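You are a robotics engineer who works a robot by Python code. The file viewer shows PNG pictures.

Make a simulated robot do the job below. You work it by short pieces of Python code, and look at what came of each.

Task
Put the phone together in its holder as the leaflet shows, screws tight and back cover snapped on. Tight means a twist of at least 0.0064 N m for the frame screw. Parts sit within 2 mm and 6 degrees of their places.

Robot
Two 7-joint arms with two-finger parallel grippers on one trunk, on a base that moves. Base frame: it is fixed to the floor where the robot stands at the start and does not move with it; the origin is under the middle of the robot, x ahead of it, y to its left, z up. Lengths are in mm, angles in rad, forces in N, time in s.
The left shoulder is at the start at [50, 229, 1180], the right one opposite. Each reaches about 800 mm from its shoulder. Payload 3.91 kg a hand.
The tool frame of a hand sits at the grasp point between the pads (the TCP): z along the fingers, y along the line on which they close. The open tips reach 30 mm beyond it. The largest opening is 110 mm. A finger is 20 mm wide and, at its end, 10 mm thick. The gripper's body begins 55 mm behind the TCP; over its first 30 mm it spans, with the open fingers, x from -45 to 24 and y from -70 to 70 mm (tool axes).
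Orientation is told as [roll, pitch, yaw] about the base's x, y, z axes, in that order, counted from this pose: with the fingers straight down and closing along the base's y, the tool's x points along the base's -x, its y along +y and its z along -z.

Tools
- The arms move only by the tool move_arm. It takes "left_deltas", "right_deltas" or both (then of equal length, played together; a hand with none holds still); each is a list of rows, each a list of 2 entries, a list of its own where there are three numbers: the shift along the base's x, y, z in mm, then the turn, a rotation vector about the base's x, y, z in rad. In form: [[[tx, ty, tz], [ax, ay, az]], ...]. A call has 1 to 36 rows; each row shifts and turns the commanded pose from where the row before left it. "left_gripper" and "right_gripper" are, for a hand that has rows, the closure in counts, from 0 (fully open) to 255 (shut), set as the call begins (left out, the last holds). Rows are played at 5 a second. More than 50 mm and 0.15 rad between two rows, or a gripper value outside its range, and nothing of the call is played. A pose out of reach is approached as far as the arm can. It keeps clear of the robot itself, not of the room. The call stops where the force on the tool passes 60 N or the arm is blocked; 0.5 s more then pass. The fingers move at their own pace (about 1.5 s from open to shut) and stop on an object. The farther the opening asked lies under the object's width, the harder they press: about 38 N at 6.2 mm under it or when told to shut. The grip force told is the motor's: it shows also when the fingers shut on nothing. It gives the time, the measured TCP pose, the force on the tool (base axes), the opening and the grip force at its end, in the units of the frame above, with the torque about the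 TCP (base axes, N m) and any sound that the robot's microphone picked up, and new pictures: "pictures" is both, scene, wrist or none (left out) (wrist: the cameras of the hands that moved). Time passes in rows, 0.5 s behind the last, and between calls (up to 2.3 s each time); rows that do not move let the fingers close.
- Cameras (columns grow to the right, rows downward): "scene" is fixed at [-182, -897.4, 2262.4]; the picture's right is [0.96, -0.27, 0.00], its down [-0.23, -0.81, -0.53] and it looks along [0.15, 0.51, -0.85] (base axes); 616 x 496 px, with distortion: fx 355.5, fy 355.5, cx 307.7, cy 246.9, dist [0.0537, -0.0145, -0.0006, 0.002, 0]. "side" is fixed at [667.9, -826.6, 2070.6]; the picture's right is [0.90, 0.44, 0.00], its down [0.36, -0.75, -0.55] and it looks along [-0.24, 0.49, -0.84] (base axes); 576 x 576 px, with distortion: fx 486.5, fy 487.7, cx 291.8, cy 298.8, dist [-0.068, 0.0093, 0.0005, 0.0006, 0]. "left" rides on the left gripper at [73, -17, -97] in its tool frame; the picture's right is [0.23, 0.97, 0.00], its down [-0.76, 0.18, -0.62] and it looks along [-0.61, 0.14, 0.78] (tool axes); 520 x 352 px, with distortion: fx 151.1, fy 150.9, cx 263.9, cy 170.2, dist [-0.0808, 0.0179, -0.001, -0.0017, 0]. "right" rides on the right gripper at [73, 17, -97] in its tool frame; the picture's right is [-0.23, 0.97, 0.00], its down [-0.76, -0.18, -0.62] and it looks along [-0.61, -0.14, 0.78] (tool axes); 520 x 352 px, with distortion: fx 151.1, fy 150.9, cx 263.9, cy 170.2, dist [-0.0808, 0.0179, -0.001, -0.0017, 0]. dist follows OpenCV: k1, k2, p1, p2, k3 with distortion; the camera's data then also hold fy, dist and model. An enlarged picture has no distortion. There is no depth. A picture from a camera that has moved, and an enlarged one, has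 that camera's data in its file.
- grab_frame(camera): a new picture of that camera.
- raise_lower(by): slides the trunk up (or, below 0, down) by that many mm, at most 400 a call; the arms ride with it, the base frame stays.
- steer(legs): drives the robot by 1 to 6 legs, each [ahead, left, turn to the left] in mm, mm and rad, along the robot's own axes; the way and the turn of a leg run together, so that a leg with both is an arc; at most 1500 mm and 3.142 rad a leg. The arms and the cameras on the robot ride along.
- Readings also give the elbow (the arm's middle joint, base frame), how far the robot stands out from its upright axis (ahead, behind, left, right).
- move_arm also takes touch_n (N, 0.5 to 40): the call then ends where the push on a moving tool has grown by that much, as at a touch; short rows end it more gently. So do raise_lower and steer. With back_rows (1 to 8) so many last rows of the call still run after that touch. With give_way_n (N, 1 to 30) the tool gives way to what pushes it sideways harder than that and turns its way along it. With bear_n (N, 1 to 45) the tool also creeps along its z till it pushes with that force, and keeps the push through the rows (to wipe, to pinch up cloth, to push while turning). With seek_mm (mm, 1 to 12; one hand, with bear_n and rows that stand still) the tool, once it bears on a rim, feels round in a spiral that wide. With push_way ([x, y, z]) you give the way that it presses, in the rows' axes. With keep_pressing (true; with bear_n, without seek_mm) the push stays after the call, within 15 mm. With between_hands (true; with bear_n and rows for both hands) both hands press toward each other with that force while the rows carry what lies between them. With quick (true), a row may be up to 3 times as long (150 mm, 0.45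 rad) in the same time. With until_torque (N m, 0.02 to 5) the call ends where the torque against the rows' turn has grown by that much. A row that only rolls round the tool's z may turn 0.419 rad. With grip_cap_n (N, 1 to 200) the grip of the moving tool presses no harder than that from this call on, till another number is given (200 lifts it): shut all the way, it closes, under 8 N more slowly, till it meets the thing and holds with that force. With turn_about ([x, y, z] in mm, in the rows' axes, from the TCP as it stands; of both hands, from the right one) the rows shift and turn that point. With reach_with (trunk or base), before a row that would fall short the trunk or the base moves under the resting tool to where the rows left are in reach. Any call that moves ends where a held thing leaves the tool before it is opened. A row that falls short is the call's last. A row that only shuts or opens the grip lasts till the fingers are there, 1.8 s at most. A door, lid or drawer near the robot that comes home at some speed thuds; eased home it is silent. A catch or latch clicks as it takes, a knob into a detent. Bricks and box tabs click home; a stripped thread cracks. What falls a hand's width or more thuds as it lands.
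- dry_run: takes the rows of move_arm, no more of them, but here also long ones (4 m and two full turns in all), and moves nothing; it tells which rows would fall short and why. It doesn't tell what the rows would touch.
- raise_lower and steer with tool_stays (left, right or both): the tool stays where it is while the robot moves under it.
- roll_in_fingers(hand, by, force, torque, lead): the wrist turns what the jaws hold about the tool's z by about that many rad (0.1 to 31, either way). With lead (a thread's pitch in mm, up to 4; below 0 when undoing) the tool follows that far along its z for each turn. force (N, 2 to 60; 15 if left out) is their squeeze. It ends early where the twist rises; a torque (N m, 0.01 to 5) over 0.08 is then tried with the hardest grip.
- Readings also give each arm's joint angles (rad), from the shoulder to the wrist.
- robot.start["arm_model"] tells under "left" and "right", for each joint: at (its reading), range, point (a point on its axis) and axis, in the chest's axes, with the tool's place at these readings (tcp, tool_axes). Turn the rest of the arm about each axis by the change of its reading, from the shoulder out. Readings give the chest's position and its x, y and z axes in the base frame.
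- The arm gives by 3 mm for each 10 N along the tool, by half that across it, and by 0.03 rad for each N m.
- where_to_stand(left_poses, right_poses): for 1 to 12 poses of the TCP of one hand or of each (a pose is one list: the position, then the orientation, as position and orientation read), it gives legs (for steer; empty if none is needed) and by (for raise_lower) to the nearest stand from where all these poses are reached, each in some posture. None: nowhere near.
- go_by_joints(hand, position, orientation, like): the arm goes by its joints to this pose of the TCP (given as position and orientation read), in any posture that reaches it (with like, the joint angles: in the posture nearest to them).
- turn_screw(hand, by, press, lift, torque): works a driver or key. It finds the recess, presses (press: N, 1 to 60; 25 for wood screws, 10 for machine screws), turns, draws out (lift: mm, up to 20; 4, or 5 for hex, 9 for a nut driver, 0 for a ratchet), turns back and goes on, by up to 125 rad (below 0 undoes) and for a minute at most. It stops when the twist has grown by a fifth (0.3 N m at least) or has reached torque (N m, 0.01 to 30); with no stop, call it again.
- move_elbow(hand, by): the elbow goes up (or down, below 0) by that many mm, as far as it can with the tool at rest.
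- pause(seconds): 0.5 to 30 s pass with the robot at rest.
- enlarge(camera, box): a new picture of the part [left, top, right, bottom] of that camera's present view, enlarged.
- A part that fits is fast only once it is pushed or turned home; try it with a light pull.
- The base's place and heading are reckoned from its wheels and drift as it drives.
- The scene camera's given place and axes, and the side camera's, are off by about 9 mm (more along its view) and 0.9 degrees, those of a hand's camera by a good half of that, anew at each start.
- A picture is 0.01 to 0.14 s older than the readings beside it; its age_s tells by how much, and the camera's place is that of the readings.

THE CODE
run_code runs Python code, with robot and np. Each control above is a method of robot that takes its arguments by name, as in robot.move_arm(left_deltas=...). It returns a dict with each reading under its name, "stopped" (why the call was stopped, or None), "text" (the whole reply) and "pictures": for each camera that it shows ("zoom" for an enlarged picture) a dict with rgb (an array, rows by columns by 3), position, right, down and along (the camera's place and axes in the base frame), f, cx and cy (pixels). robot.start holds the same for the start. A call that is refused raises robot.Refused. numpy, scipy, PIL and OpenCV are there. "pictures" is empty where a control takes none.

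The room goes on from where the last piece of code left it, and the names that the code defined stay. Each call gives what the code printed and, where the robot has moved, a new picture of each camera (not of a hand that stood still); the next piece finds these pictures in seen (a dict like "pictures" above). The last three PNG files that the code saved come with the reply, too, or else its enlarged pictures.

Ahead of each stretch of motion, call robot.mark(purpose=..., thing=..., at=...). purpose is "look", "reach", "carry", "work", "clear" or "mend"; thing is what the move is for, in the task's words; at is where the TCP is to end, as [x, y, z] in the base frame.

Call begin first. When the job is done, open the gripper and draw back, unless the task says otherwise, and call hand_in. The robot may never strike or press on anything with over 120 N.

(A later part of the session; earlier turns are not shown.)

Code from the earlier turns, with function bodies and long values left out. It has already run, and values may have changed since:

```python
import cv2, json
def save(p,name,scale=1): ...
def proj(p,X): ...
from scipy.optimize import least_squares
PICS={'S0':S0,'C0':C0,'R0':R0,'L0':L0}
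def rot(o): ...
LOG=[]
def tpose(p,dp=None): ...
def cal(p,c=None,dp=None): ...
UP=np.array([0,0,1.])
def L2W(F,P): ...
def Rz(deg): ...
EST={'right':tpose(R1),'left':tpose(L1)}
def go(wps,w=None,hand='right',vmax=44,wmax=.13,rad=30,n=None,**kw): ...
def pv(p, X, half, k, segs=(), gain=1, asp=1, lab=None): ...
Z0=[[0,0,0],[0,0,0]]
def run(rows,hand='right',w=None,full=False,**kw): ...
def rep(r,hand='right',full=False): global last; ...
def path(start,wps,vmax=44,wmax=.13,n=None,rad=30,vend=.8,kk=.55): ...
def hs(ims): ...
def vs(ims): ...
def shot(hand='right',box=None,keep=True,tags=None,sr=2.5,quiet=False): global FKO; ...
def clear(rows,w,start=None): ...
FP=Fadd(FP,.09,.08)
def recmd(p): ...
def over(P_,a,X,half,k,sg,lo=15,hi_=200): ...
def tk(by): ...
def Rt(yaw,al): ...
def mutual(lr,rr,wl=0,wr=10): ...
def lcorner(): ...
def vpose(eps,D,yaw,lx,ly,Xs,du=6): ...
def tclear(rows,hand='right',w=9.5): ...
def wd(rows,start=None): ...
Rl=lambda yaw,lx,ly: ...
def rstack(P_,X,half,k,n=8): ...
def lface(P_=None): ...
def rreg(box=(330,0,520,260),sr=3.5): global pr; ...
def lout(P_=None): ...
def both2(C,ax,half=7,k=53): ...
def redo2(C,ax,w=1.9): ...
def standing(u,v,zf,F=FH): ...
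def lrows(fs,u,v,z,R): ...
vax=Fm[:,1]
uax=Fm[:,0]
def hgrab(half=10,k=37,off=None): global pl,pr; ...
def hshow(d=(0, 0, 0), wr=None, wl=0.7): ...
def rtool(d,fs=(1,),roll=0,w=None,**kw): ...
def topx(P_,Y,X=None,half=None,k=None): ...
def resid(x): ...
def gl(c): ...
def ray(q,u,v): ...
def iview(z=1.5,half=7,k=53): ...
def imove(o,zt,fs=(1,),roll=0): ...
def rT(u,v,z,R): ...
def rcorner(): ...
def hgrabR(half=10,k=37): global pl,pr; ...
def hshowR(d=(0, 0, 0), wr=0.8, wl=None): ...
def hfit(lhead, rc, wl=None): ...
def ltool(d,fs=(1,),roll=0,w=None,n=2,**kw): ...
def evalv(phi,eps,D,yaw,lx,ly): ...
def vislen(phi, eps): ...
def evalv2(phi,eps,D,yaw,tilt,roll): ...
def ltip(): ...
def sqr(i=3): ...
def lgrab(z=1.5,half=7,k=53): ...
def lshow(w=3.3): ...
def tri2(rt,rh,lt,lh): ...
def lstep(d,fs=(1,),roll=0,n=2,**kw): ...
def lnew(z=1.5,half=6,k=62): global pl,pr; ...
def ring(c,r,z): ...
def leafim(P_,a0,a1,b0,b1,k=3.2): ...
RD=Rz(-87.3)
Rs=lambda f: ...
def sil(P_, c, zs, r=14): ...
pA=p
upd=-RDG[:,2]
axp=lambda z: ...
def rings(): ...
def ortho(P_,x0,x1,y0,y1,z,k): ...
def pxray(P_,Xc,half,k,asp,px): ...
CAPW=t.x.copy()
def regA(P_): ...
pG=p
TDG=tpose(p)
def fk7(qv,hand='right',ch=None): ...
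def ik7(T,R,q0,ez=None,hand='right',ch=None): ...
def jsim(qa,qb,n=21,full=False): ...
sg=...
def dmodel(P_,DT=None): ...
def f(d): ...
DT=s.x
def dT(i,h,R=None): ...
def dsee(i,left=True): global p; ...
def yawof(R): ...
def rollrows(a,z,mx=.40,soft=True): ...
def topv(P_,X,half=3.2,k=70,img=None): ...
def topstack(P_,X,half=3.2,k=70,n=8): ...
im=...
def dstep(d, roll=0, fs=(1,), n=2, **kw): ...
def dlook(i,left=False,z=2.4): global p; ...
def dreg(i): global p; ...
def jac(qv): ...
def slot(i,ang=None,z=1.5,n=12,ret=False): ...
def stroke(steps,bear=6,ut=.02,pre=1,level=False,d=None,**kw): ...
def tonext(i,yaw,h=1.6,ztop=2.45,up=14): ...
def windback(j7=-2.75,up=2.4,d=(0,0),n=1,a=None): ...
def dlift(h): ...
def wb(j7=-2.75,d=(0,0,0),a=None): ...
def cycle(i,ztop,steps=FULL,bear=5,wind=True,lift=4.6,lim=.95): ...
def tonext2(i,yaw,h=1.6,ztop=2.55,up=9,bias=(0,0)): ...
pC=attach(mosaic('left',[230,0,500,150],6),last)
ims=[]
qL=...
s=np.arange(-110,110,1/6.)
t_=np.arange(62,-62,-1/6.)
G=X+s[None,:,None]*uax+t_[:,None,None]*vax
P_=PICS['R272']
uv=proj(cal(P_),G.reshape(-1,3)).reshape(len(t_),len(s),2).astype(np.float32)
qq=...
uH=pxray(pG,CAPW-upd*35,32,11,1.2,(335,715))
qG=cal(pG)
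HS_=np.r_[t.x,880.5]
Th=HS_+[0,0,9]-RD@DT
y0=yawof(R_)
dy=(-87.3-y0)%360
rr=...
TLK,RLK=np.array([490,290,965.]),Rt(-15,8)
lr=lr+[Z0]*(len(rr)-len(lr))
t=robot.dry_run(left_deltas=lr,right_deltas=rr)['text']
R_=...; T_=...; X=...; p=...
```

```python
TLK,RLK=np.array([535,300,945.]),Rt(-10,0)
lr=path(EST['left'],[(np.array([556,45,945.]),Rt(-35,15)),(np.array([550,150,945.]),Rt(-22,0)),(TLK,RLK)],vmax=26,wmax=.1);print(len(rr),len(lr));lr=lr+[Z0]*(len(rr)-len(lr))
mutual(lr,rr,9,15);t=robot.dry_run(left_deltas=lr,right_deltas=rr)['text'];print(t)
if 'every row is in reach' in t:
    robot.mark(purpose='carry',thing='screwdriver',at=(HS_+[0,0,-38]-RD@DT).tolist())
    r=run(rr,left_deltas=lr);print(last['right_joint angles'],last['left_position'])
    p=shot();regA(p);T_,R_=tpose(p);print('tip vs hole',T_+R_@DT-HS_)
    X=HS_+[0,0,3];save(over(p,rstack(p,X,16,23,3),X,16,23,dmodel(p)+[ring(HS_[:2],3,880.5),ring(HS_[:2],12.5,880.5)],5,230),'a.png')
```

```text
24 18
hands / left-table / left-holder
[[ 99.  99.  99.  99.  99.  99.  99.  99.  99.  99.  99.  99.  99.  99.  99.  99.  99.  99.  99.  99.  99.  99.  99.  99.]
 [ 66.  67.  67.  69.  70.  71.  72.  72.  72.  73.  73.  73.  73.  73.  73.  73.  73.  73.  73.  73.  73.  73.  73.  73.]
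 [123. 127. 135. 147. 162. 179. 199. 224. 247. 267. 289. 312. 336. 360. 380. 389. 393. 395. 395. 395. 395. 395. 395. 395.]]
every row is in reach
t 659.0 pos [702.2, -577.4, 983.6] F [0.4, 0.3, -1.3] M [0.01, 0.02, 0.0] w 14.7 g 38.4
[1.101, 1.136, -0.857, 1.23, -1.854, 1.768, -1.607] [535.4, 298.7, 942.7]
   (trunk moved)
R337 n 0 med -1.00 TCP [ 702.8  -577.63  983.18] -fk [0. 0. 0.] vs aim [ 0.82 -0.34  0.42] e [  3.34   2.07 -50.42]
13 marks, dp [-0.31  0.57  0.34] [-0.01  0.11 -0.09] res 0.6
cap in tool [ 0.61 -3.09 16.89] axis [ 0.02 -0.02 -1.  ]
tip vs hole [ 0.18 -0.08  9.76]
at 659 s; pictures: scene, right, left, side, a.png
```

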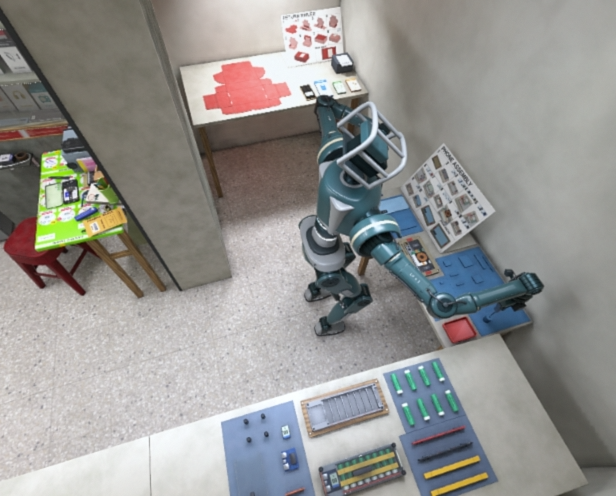

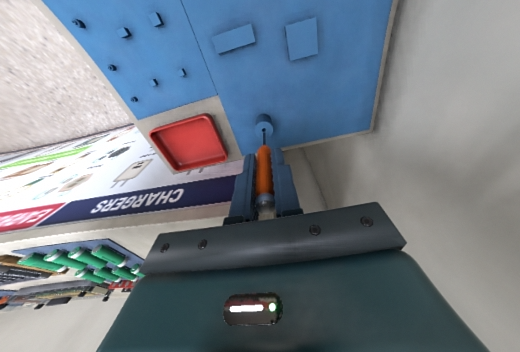

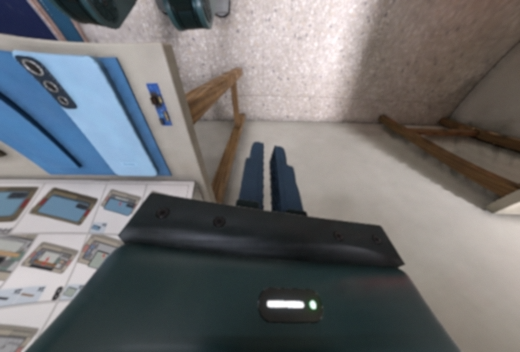

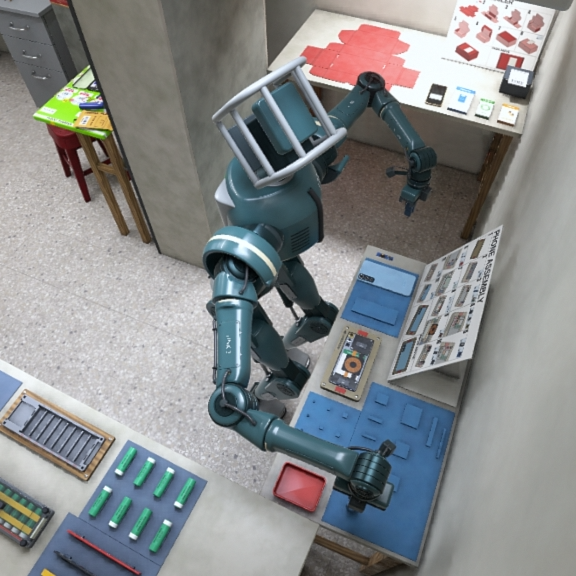

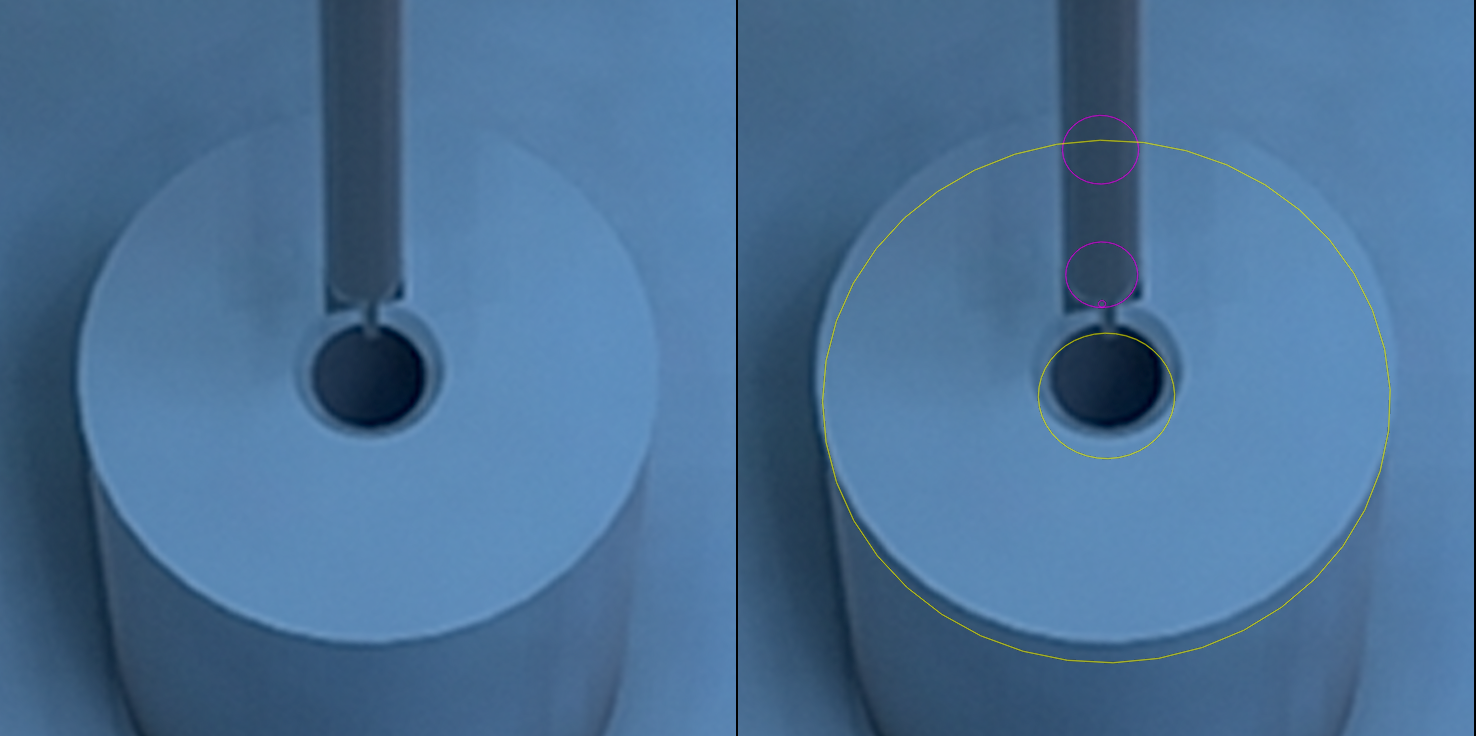

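```python
print(last['time_s'],last['right_position'],last['right_gripper_width'],last['right_grip_force'])
def cpx(P_,Xc,half,k,asp,Y):
    q=cal(P_);d=np.array(Xc)-q['position'];D=np.linalg.norm(d);d=d/D;a=np.cross(d,UP);a/=np.linalg.norm(a);b=np.cross(d,a)
    Y=np.array(Y)-q['position'];Y=Y*(D/(Y@d))[:,None];return np.c_[Y@a*k+int(2*half*k)/2,Y@b*k+int(2*half*k*asp)/2]
def ring2(c,r,z): t=np.linspace(0,2*np.pi,361);return np.c_[c[0]+r*np.cos(t),c[1]+r*np.sin(t),np.full(361,z)]
VA=(pA,[699.3,-577.2,925],45,8,1.2);VG=(pG,CAPW-upd*35,32,11,1.2);VN=(p,HS_+[0,0,3],16,23,1)
def f(x):
    e=[]
    for V_,ob,wt in((VA,(258,429,630),1/8),(VG,(229,443,809),1/11),(VN,(79,659,642),1/23)):
        u=cpx(*V_,ring2(x,x[3],x[2]));e+=list(wt*(np.array([u[:,0].min(),u[:,0].max(),u[:,1].max()])-ob))
    e.append((cpx(*VA,ring2(x,x[3],842.2))[:,1].max()-695)/8);e+=list((cpx(*VN,[[x[0],x[1],x[2]]])[0]-(369,372))/23);return e
s=least_squares(f,[702,-577.5,882,12.6]);print(s.x,np.round(s.fun,2));HS2=s.x[:3].copy()
T_,R_=tpose(p);print('tip vs hole',T_+R_@DT-HS2,'tip z when it was grasped',(TDG[0]+TDG[1]@DT))
```

```text
659.0 [702.2, -577.4, 983.6] 14.7 38.4
[ 701.51 -579.44  876.38   12.97] [ 0.02 -0.1   0.48  0.01  0.13  0.03  0.08 -0.11 -0.18 -0.07 -0.01 -0.2 ]
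tip vs hole [ 0.76  2.97 13.88] tip z when it was grasped [ 702.47 -578.57  843.  ]
at 659 s; pictures: none, as the robot has not moved
```

```python
import inspect
p=shot(); o=regA(p); print(o)
print(p.keys())
m=dmodel(p); print(type(m), m if not hasattr(m,'shape') else m.shape)
import dis
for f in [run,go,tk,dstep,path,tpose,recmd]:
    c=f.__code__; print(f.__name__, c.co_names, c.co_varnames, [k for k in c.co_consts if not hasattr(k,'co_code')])
save(p,'a.png',2)
```

```text
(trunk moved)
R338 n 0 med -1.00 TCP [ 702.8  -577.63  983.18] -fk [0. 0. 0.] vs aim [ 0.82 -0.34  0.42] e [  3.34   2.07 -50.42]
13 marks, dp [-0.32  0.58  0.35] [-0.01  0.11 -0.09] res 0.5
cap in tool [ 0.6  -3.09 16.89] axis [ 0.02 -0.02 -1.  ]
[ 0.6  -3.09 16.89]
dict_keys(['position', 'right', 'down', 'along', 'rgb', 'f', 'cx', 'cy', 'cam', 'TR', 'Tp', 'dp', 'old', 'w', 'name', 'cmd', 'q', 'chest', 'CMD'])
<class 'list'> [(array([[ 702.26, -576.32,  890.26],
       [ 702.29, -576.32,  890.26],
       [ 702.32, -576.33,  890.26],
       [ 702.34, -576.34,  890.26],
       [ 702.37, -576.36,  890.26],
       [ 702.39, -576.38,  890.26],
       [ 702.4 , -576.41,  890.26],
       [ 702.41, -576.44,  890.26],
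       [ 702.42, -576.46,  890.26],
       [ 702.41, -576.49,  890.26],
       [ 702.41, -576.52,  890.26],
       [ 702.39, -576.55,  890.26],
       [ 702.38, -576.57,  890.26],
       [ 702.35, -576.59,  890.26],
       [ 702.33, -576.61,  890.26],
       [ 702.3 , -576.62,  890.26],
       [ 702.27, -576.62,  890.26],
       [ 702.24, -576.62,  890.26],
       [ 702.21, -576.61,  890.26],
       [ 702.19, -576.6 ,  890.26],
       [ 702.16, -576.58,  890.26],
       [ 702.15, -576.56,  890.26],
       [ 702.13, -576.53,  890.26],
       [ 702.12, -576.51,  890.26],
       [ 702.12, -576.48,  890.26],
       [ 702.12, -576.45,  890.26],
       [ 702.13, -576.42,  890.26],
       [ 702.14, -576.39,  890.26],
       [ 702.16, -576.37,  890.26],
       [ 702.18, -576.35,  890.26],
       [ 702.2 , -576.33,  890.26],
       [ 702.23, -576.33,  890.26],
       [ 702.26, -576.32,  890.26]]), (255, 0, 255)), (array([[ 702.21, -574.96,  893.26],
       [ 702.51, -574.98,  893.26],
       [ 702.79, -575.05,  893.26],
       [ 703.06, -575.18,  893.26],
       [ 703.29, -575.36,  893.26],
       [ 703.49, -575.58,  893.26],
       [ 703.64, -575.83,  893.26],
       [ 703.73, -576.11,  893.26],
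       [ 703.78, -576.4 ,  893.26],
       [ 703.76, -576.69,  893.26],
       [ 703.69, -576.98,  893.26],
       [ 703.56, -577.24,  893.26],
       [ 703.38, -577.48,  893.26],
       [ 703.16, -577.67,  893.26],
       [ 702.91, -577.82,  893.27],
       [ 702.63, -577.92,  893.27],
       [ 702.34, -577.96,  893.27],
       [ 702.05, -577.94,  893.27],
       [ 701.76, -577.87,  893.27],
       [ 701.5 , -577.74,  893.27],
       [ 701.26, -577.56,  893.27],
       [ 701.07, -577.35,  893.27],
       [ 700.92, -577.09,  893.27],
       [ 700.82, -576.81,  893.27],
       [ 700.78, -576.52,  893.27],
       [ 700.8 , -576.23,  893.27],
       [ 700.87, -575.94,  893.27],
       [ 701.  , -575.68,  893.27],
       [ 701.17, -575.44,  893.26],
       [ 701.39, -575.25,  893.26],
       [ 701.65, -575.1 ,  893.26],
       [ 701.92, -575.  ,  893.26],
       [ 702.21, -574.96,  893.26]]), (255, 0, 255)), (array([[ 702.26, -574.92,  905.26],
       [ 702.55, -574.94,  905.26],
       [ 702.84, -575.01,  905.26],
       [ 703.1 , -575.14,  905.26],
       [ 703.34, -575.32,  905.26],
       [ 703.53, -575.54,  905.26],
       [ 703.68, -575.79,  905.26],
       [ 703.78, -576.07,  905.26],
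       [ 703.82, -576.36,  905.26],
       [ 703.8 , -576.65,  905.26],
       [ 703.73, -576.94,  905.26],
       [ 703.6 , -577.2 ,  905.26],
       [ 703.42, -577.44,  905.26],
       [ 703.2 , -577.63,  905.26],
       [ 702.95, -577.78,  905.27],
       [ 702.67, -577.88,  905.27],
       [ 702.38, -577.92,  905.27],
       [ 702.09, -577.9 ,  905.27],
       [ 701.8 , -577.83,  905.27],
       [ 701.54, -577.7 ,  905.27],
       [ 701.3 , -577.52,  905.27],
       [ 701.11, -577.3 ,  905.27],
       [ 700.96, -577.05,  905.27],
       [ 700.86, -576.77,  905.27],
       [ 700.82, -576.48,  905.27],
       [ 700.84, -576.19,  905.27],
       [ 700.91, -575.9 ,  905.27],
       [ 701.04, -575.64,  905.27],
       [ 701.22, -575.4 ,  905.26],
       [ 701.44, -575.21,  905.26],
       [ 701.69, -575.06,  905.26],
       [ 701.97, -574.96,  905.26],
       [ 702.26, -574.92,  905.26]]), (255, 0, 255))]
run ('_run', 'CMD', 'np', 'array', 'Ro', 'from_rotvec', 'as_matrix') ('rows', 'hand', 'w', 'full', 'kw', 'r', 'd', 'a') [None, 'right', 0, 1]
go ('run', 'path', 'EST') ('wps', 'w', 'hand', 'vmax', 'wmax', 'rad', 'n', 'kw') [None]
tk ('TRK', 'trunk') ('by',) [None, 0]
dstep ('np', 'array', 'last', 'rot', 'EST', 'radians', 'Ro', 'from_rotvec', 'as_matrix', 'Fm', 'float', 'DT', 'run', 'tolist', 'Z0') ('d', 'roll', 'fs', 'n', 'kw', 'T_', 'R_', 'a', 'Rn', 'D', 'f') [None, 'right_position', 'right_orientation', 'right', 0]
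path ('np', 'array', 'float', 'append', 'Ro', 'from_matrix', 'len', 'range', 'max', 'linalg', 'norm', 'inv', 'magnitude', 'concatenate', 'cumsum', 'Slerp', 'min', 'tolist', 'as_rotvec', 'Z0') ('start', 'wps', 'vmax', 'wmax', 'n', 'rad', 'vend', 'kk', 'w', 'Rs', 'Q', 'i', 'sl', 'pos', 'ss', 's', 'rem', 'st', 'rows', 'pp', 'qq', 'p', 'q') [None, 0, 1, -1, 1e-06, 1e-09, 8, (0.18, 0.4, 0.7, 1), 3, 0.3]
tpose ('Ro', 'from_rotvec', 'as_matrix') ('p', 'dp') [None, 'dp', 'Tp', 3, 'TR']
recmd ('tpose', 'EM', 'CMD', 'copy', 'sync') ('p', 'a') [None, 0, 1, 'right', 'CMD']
at 659 s; pictures: 15295_zoom.png, 15296_zoom.png, 15297_zoom.png
```

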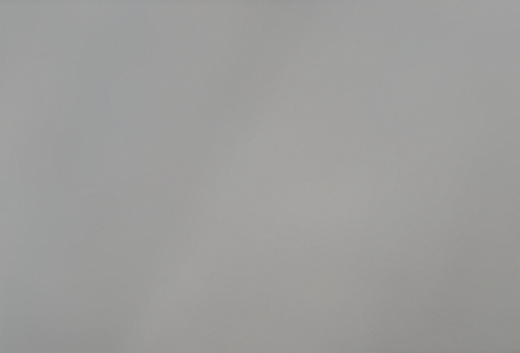

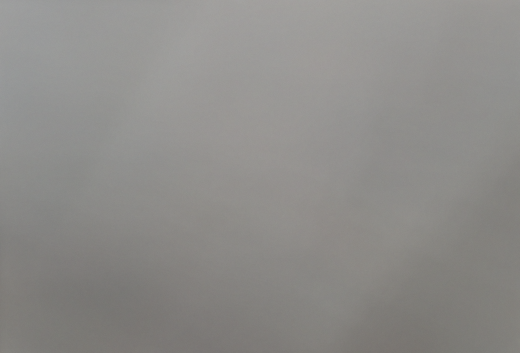

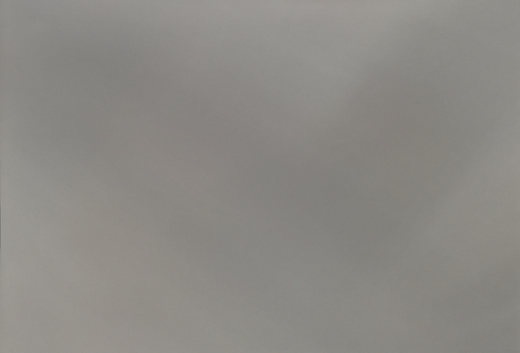

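```python
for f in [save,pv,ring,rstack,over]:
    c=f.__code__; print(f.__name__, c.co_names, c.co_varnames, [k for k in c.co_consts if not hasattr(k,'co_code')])
import os; print(os.getcwd()); 
import glob
print(sorted(glob.glob('*.png'),key=os.path.getmtime)[-6:])
print(HS2,HS_)
```

```text
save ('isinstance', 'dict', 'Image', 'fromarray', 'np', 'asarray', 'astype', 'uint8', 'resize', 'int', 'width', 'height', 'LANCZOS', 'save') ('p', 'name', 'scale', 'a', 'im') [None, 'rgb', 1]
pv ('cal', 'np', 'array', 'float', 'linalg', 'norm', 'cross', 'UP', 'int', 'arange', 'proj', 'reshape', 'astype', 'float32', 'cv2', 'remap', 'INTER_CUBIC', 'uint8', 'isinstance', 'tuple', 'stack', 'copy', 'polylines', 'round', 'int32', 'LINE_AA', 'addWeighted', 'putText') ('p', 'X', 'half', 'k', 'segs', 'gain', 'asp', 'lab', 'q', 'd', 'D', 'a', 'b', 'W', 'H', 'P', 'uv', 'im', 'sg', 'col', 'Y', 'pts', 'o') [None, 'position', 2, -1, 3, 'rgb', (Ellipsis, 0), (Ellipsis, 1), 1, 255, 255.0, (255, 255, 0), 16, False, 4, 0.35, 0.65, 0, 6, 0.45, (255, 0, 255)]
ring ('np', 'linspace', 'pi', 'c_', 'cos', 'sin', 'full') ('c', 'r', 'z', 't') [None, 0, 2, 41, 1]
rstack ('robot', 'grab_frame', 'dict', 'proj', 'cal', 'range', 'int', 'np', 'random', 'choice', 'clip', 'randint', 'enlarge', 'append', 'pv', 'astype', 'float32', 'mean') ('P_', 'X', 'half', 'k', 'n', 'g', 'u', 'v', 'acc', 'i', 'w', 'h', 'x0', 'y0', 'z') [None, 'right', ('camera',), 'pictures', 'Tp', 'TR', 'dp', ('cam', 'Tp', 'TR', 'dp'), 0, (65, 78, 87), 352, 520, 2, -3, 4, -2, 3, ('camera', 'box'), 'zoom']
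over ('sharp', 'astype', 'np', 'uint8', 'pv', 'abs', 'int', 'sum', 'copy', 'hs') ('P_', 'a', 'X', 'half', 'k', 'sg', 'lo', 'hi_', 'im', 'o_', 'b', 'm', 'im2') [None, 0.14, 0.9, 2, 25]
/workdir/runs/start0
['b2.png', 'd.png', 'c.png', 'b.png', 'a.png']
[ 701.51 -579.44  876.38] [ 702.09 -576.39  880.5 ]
at 659 s; pictures: none, as the robot has not moved
```

```python
import time
print(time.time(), os.path.getmtime('a.png'), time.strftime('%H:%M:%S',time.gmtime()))
X=np.array([701.8,-578,882.])
a=rstack(p,X,(20,20),20,n=6)
sg=dmodel(p)+[(ring(HS2[:2],13,HS2[2]),(0,255,0)),(ring(HS2[:2],3.2,HS2[2]),(0,255,0))]
im=over(p,a,X,(20,20),20,sg)
save(im,'a.png')
```

```text
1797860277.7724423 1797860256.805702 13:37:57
Traceback (most recent call last):
  File "code471", line 5, in <module>
    a=rstack(p,X,(20,20),20,n=6)
  File "code316", line 5, in rstack
    z=robot.enlarge(camera='right',box=[x0,y0,x0+w,y0+h])['pictures']['zoom'];acc.append(pv(dict(z,cam='right',Tp=P_['Tp'],TR=P_['TR'],dp=P_['dp']),X,half,k).astype(np.float32))
                                                                                         ~~^^^^^^^^^^^^^^^^^^^^^^^^^^^^^^^^^^^^^^^^^^^^^^^^^^^^^^^^^^^^^^^^^^
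  File "code25", line 13, in pv
    W=int(2*half*k);H=int(2*half*k*asp)
TypeError: int() argument must be a string, a bytes-like object or a real number, not 'tuple'
at 659 s; pictures: 15299_zoom.png
```

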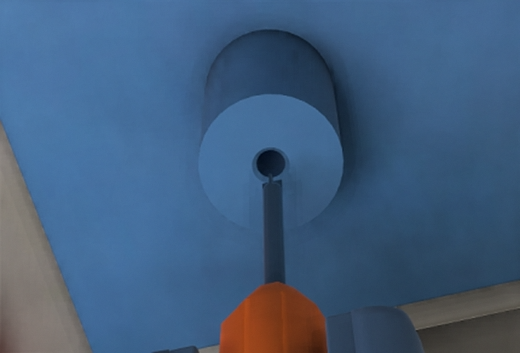

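```python
X=np.array([701.8,-578,882.])
a=rstack(p,X,18,20,n=6)
sg=dmodel(p)+[(ring(HS2[:2],13,HS2[2]),(0,255,0)),(ring(HS2[:2],3.2,HS2[2]),(0,255,0))]
im=over(p,a,X,18,20,sg)
save(im,'s1.png')
print(cal(p)['position'],tpose(p))
```

```text
[ 717.26 -492.79 1079.99] (array([ 702.48, -577.06,  983.52]), array([[-0.04,  1.  , -0.  ],
       [ 1.  ,  0.04, -0.  ],
       [-0.  , -0.  , -1.  ]]))
at 659 s; pictures: s1.png
```

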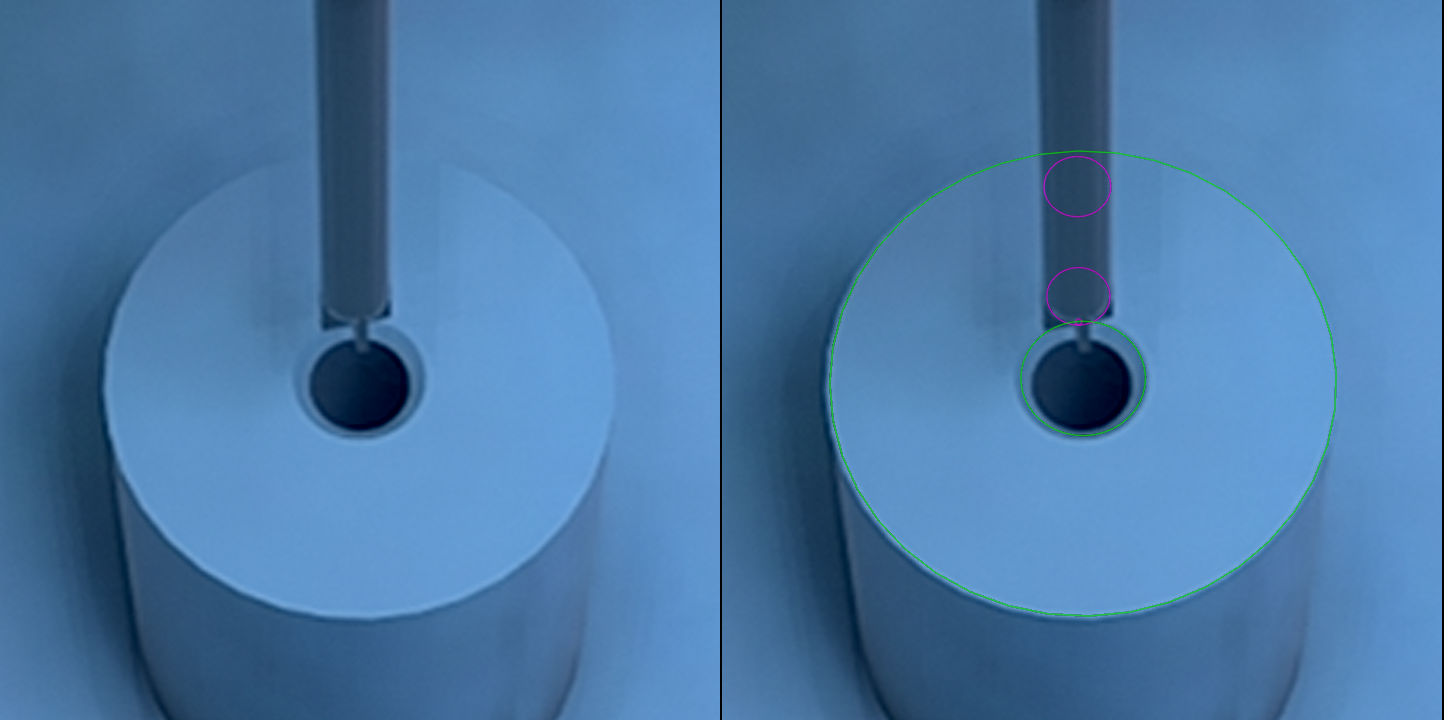

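```python
robot.mark(purpose='carry',thing='screwdriver',at=[701.6,-579.6,936.5])
D=np.array([-0.65,-2.2,-7.5])
r=run([[(D*f).tolist(),[0,0,0]] for f in (0.5,0.5)]+[Z0],touch_n=3)
p=shot(); o=regA(p)
T_,R_=tpose(p); print('tip',T_+R_@DT)
a=rstack(p,X,18,20,n=6)
sg=dmodel(p)+[(ring(HS2[:2],13,HS2[2]),(0,255,0)),(ring(HS2[:2],3.2,HS2[2]),(0,255,0))]
save(over(p,a,X,18,20,sg),'s2.png')
```

```text
t 659.7 pos [701.0, -579.8, 974.8] F [-0.3, 0.7, -0.6] M [0.02, 0.0, -0.02] w 14.7 g 37.5
   (trunk moved)
R339 n 0 med -1.00 TCP [ 702.14 -579.5   975.09] -fk [0. 0. 0.] vs aim [ 0.81 -0.01 -0.17] e [  3.34   2.41 -51.  ]
11 marks, dp [-0.01  0.84  0.13] [ 0.01  0.13 -0.11] res 0.4
cap in tool [ 2.16 -2.69  8.58] axis [ 0.02 -0.02 -1.  ]
tip [ 701.83 -578.07  881.96]
at 660 s; pictures: scene, right, side, s2.png
```

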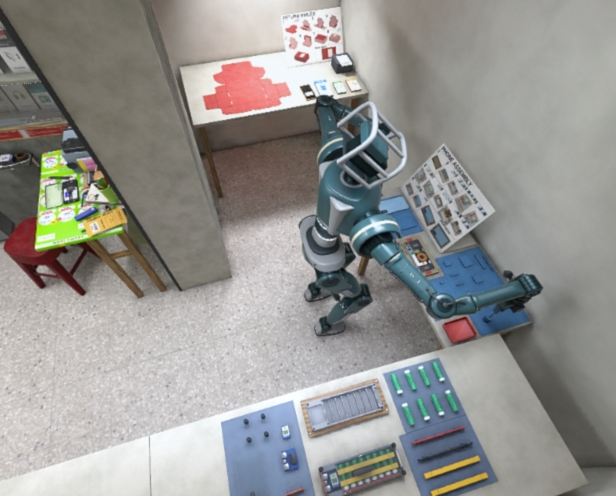

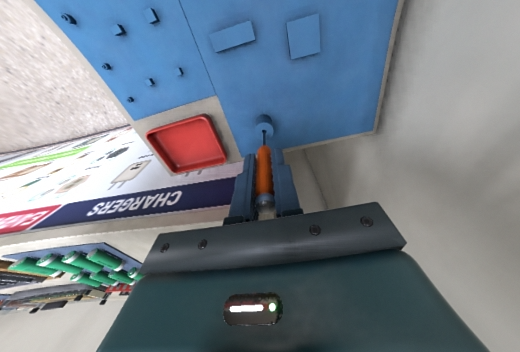

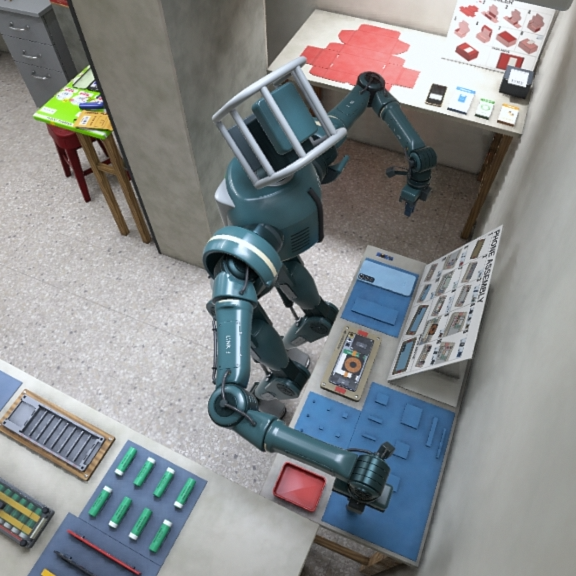

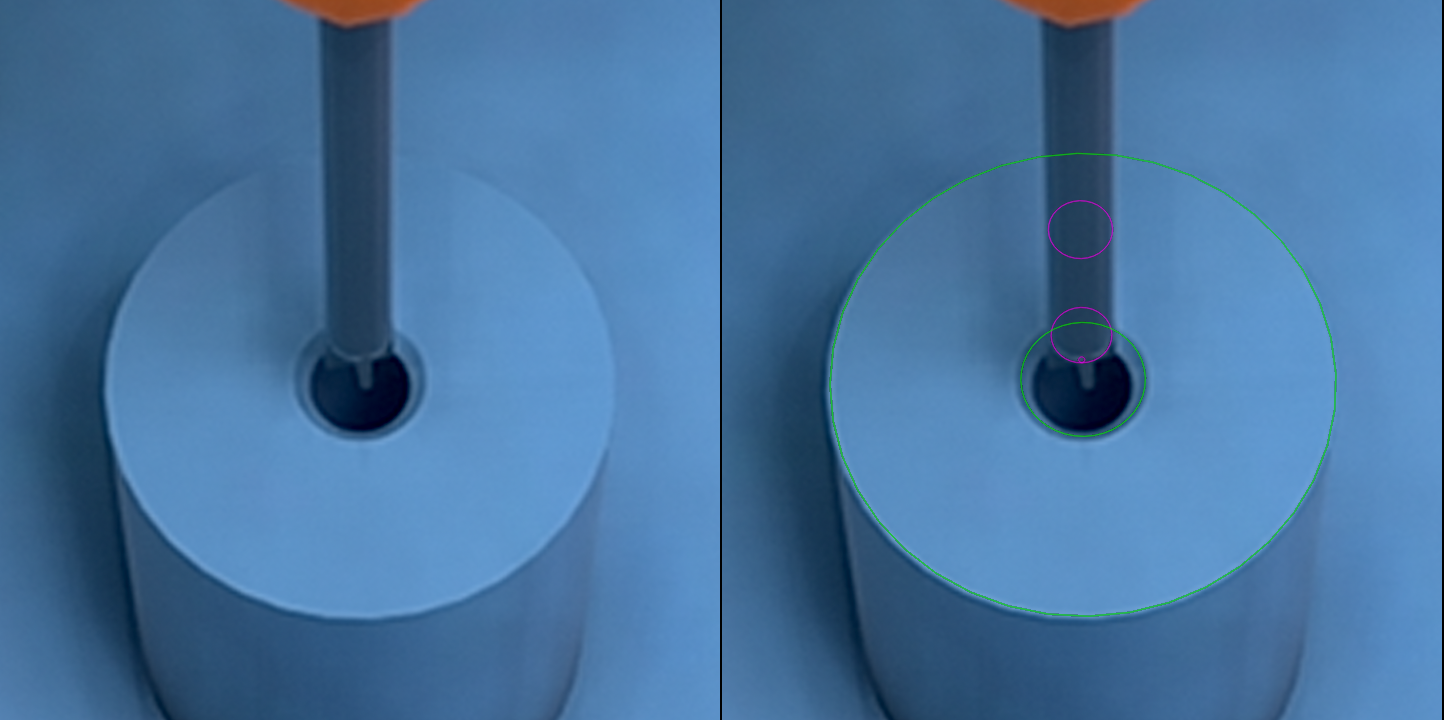

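```python
rows=[[[-0.1,-0.3,-4],[0,0,0]],[[-0.1,-0.1,-4],[0,0,0]]]+[[[0,0,-5],[0,0,0]]]*5+[[[0,0,-2],[0,0,0]]]*3+[Z0]
r=run(rows,touch_n=3)
print(r['stopped'])
p=shot(); o=regA(p)
T_,R_=tpose(p); print('tip',T_+R_@DT)
X=np.array([701.8,-578,882.])
a=rstack(p,X,24,15,n=4)
save(a,'s3.png')
```

```text
t 660.8 pos [701.9, -580.7, 971.3] F [-0.6, 0.5, 0.3] M [0.04, 0.04, -0.03] w 14.7 g 38.4 STOP stopped in row 3 (right hand): the force on the tool changed by as much as was asked; the commanded pose now lies on the row's line, as far along as the tool got
    ["stopped in row 3 (right hand): the force on the tool changed by as much as was asked; the commanded pose now lies on the row's line, as far along as the tool got"]
   (estimate reset to the reading)
stopped in row 3 (right hand): the force on the tool changed by as much as was asked; the commanded pose now lies on the row's line, as far along as the tool got
   (trunk moved)
R340 n 0 med -1.00 TCP [ 702.12 -580.36  970.87] -fk [0. 0. 0.] vs aim [ 0.22  0.34 -0.43] e [  3.52   1.94 -16.23]
11 marks, dp [ 0.71  0.65 -0.41] [-0.04  0.1  -0.08] res 0.5
cap in tool [ 3.23 -3.38  3.82] axis [ 0.02 -0.02 -1.  ]
tip [ 702.58 -579.13  877.2 ]
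at 661 s; pictures: scene, right, side, s3.png
```

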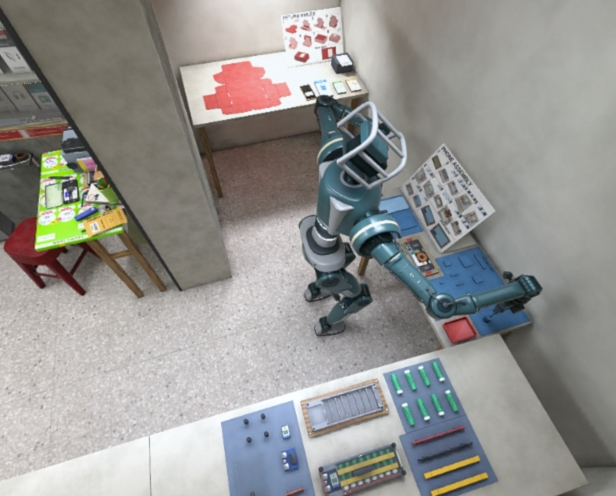

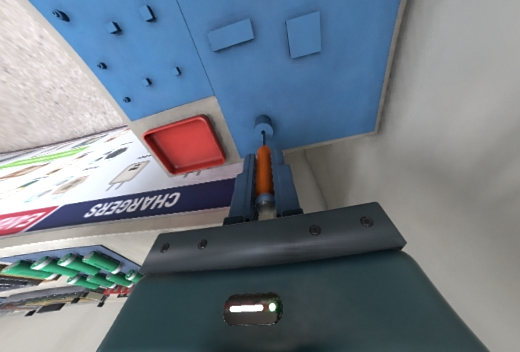

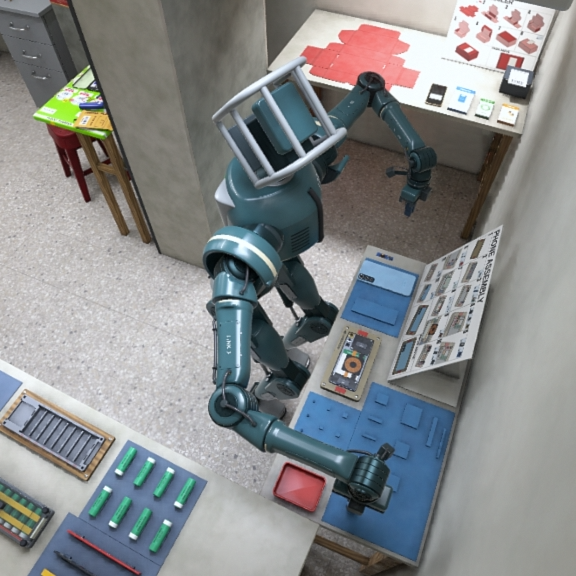

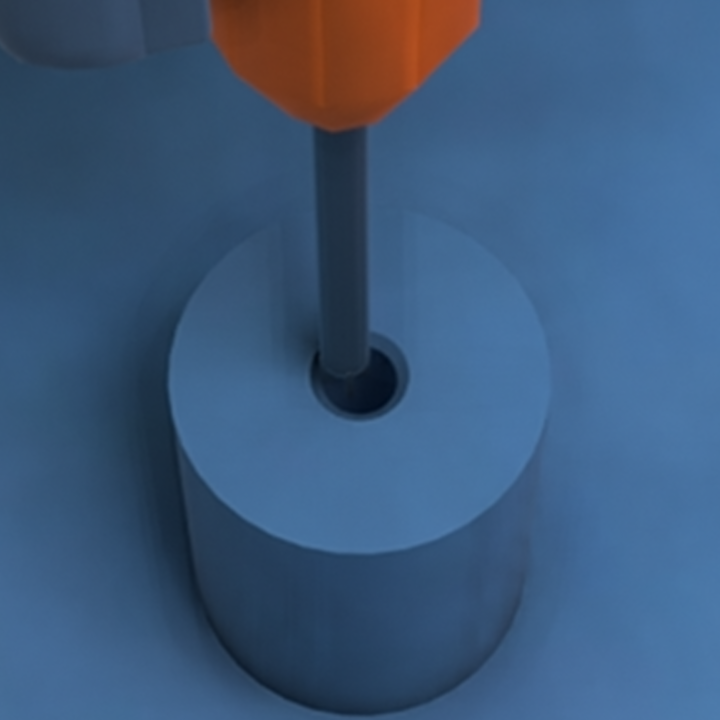

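```python
r=run([[[-0.9,1.1,0.3],[0,0,0]],Z0])
p=shot(); o=regA(p)
T_,R_=tpose(p); print('tip',T_+R_@DT)
a=rstack(p,X,12,30,n=4)
save(a,'s3.png')
```

```text
t 661.3 pos [702.4, -579.8, 972.9] F [0.0, 1.0, -0.4] M [0.02, 0.02, 0.02] w 14.7 g 37.3
   (trunk moved)
R341 n 0 med -1.00 TCP [ 701.98 -579.32  972.35] -fk [0. 0. 0.] vs aim [0.98 0.28 0.75] e [  4.28   1.89 -15.05]
12 marks, dp [ 0.3   0.73 -0.96] [-0.01  0.12 -0.09] res 0.6
cap in tool [ 2.08 -2.87  4.75] axis [ 0.01 -0.02 -1.  ]
tip [ 702.11 -578.05  878.13]
at 661 s; pictures: scene, side, s3.png
```

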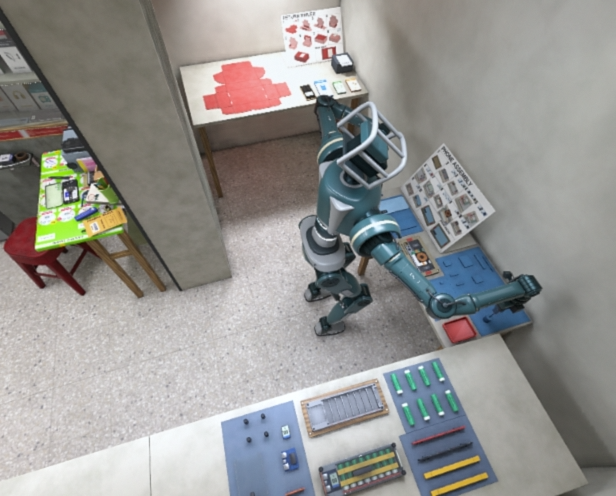

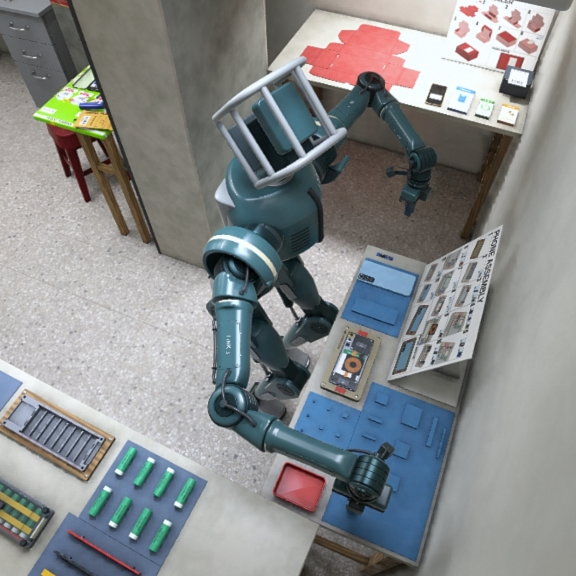

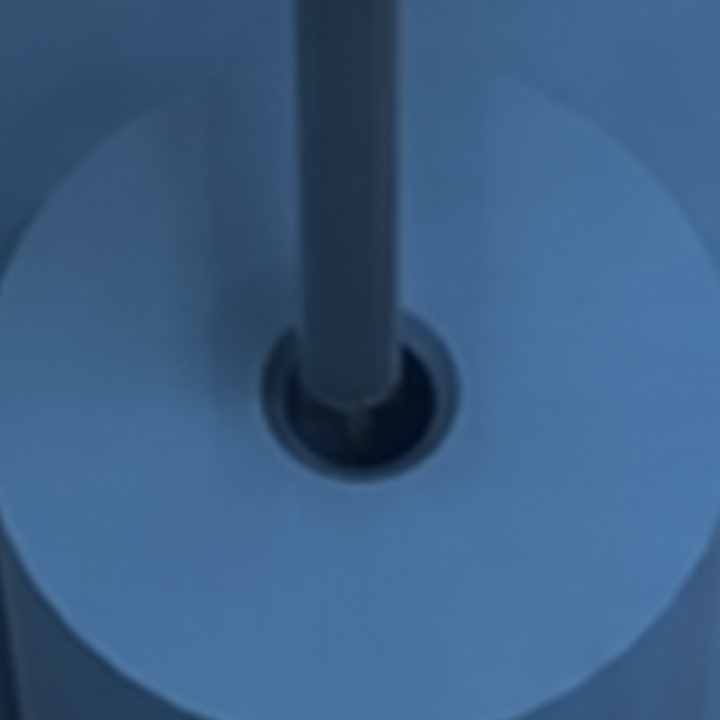

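```python
rows=[[[-0.4,0.7,-1.5],[0,0,0]],[[-0.1,0.1,-2.5],[0,0,0]]]+[[[0,0,-5],[0,0,0]]]*5+[[[0,0,-2],[0,0,0]]]*3+[Z0]
r=run(rows,touch_n=4)
p=shot(); o=regA(p)
T_,R_=tpose(p); print('tip',T_+R_@DT)
a=rstack(p,X,24,15,n=4)
save(a,'s3.png')
```

```text
t 663.7 pos [699.0, -578.9, 941.6] F [0.7, -2.5, -0.9] M [-0.2, -0.09, -0.01] w 14.7 g 38.2 STOP stopped in row 9 (right hand): the force on the tool changed by as much as was asked; the commanded pose now lies on the row's line, as far along as the tool got
    ["stopped in row 9 (right hand): the force on the tool changed by as much as was asked; the commanded pose now lies on the row's line, as far along as the tool got"]
   (estimate reset to the reading)
   (trunk moved)
R342 n 0 med -1.00 TCP [ 700.57 -578.32  942.01] -fk [0. 0. 0.] vs aim [1.57 0.58 0.41] e [  3.36   2.09 -10.39]
11 marks, dp [ 0.45  0.52 -0.4 ] [-0.08  0.12 -0.06] res 0.9
cap in tool [  0.91  -1.64 -25.05] axis [ 0.01 -0.02 -1.  ]
tip [ 701.26 -578.11  848.35]
at 664 s; pictures: scene, right, side, s3.png
```

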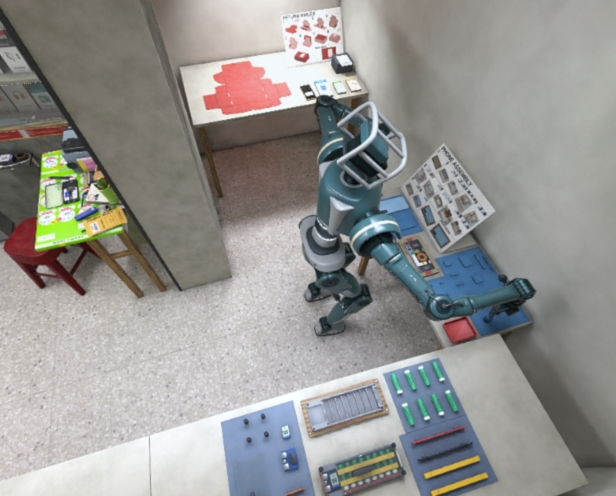

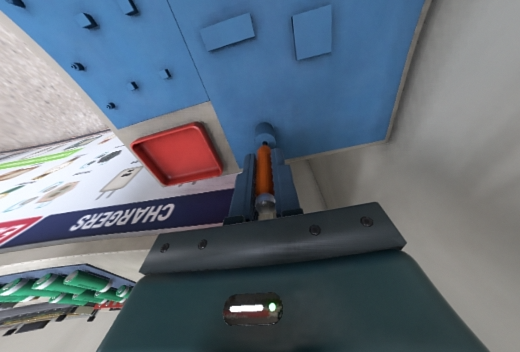

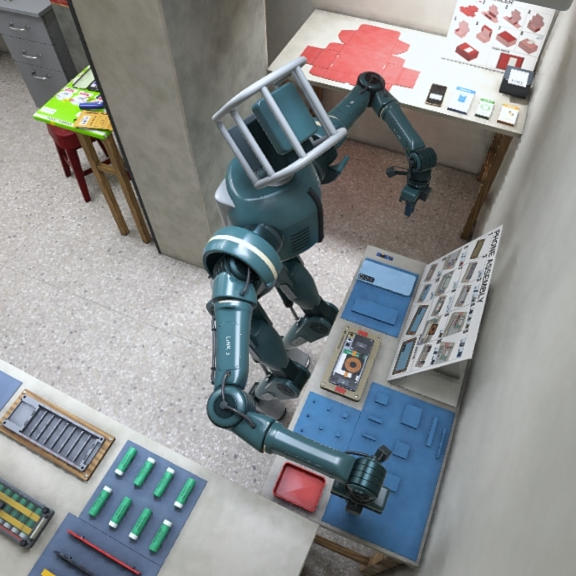

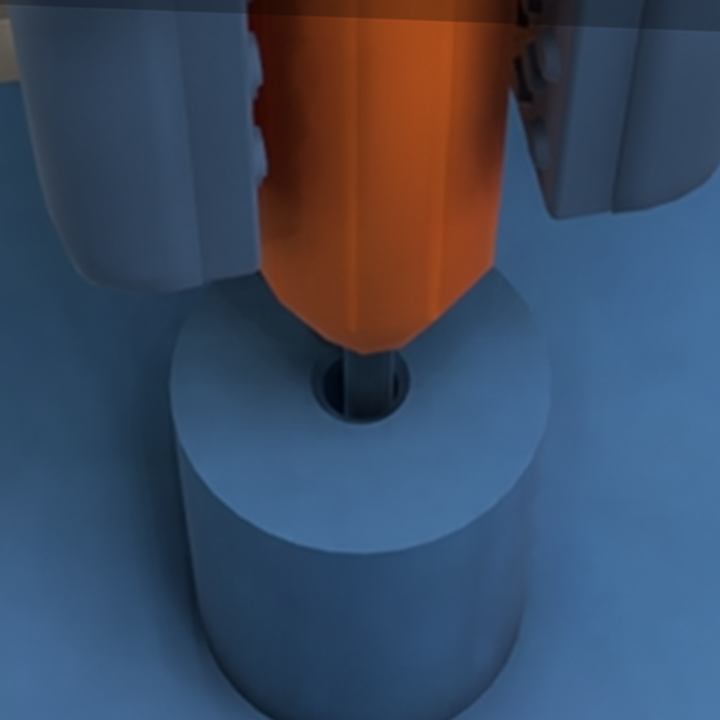

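```python
rows=[[[0.3,-0.9,-1.5],[0,0,0]],[[0.1,-0.2,-2],[0,0,0]],[[0,0,-1.6],[0,0,0]],Z0,Z0]
r=run(rows,touch_n=5)
p=shot(); o=regA(p)
T_,R_=tpose(p); print('tip',T_+R_@DT, R_[:,2])
a=rstack(p,X,24,15,n=4)
save(a,'s3.png')
```

```text
t 664.8 pos [700.0, -579.6, 936.5] F [0.22, -0.18, -0.23] M [-0.03, 0.01, 0.01] w 14.7 g 38.1
   (trunk moved)
R343 n 0 med -1.00 TCP [ 700.5  -579.65  936.13] -fk [0. 0. 0.] vs aim [ 1.1   0.35 -0.37] e [  2.9    1.86 -11.16]
10 marks, dp [0.92 1.16 0.01] [-0.09  0.18 -0.11] res 0.7
cap in tool [  1.85  -2.18 -30.5 ] axis [ 0.02 -0.02 -1.  ]
tip [ 701.07 -577.91  842.88] [-0.01 -0.   -1.  ]
at 665 s; pictures: scene, right, side, s3.png
```

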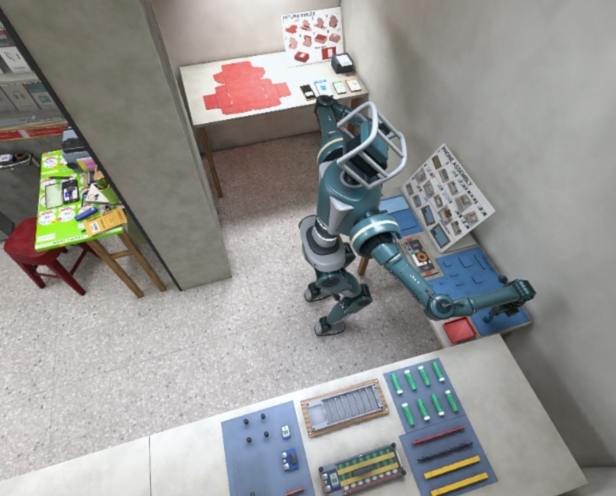

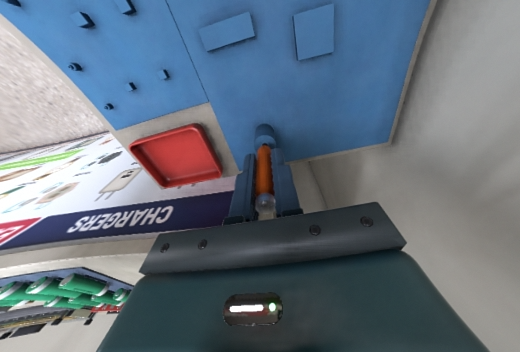

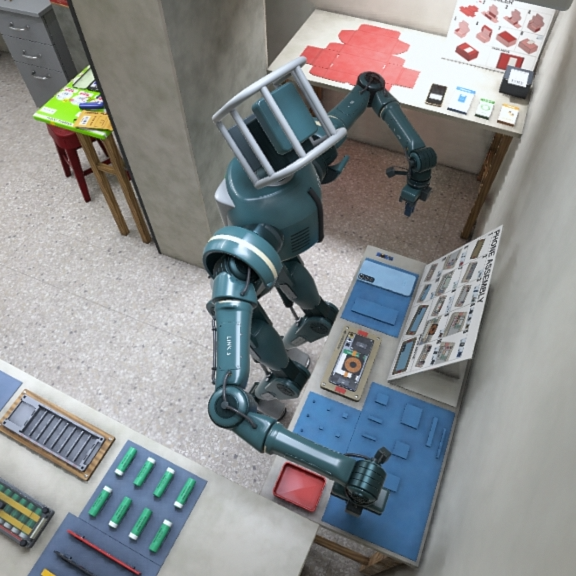

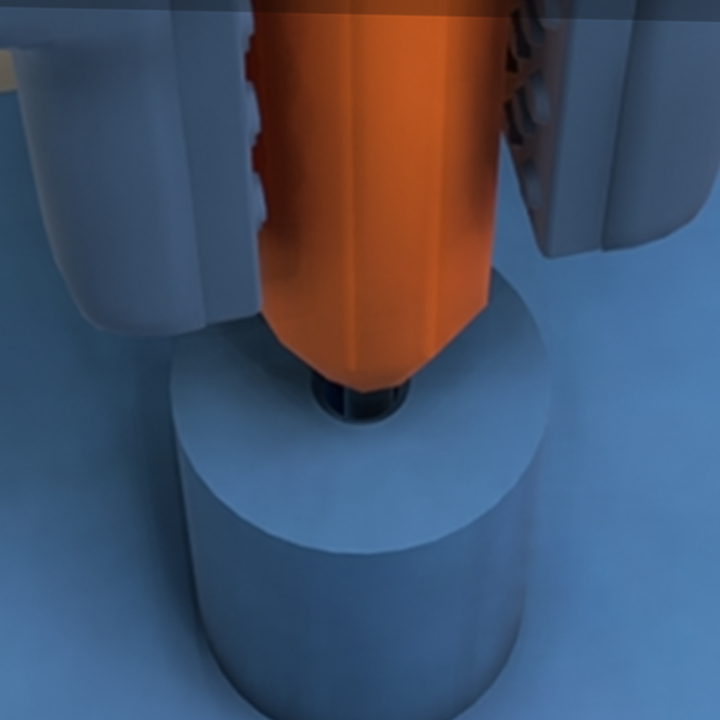

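```python
print(type(PICS), len(PICS), list(PICS.keys())[:14] if isinstance(PICS,dict) else '')
ims=[]
for n in ['R2','R4','R7']:
    P_=PICS[n]; print(n,P_['position'],P_['f'],P_['rgb'].shape)
    ims.append(ortho(P_,455,645,20,130,852,4))
print([i.shape for i in ims])
save(hs(ims) if True else ims[0],'s1.png')
print([f for f in sorted(glob.glob('**/*.png',recursive=True),key=os.path.getmtime) if 'zoom' not in f and not f.split('/')[-1][0].isdigit()][:60])
```

```text
<class 'dict'> 318 ['S0', 'C0', 'R0', 'L0', 'R1', 'L1', 'R2', 'L3', 'R4', 'R5', 'R6', 'R7', 'R8', 'R9']
R2 [ 486.6  -33.9 1002.9] 906.5999999999999 (1435, 2773, 3)
R4 [489.1 -36.1 975.9] 906.5999999999999 (1435, 2773, 3)
R7 [488.3 -36.7 976.1] 906.5999999999999 (1435, 2773, 3)
[(440, 760, 3), (440, 760, 3), (440, 760, 3)]
['b2.png', 'd.png', 'c.png', 'b.png', 'a.png', 's2.png', 's3.png', 's1.png']
at 665 s; pictures: none, as the robot has not moved
```

```python
save(vs(ims),'s1.png')
P_=PICS['R2']
save(pv(P_,np.array([550,75,848.]),110,7,asp=0.6),'s2.png')
z=robot.enlarge(camera='side',box=[380,230,500,400])['pictures']['zoom']
save(z,'s3.png',1.5)
```

```text
at 665 s; pictures: s1.png, s2.png, s3.png
```

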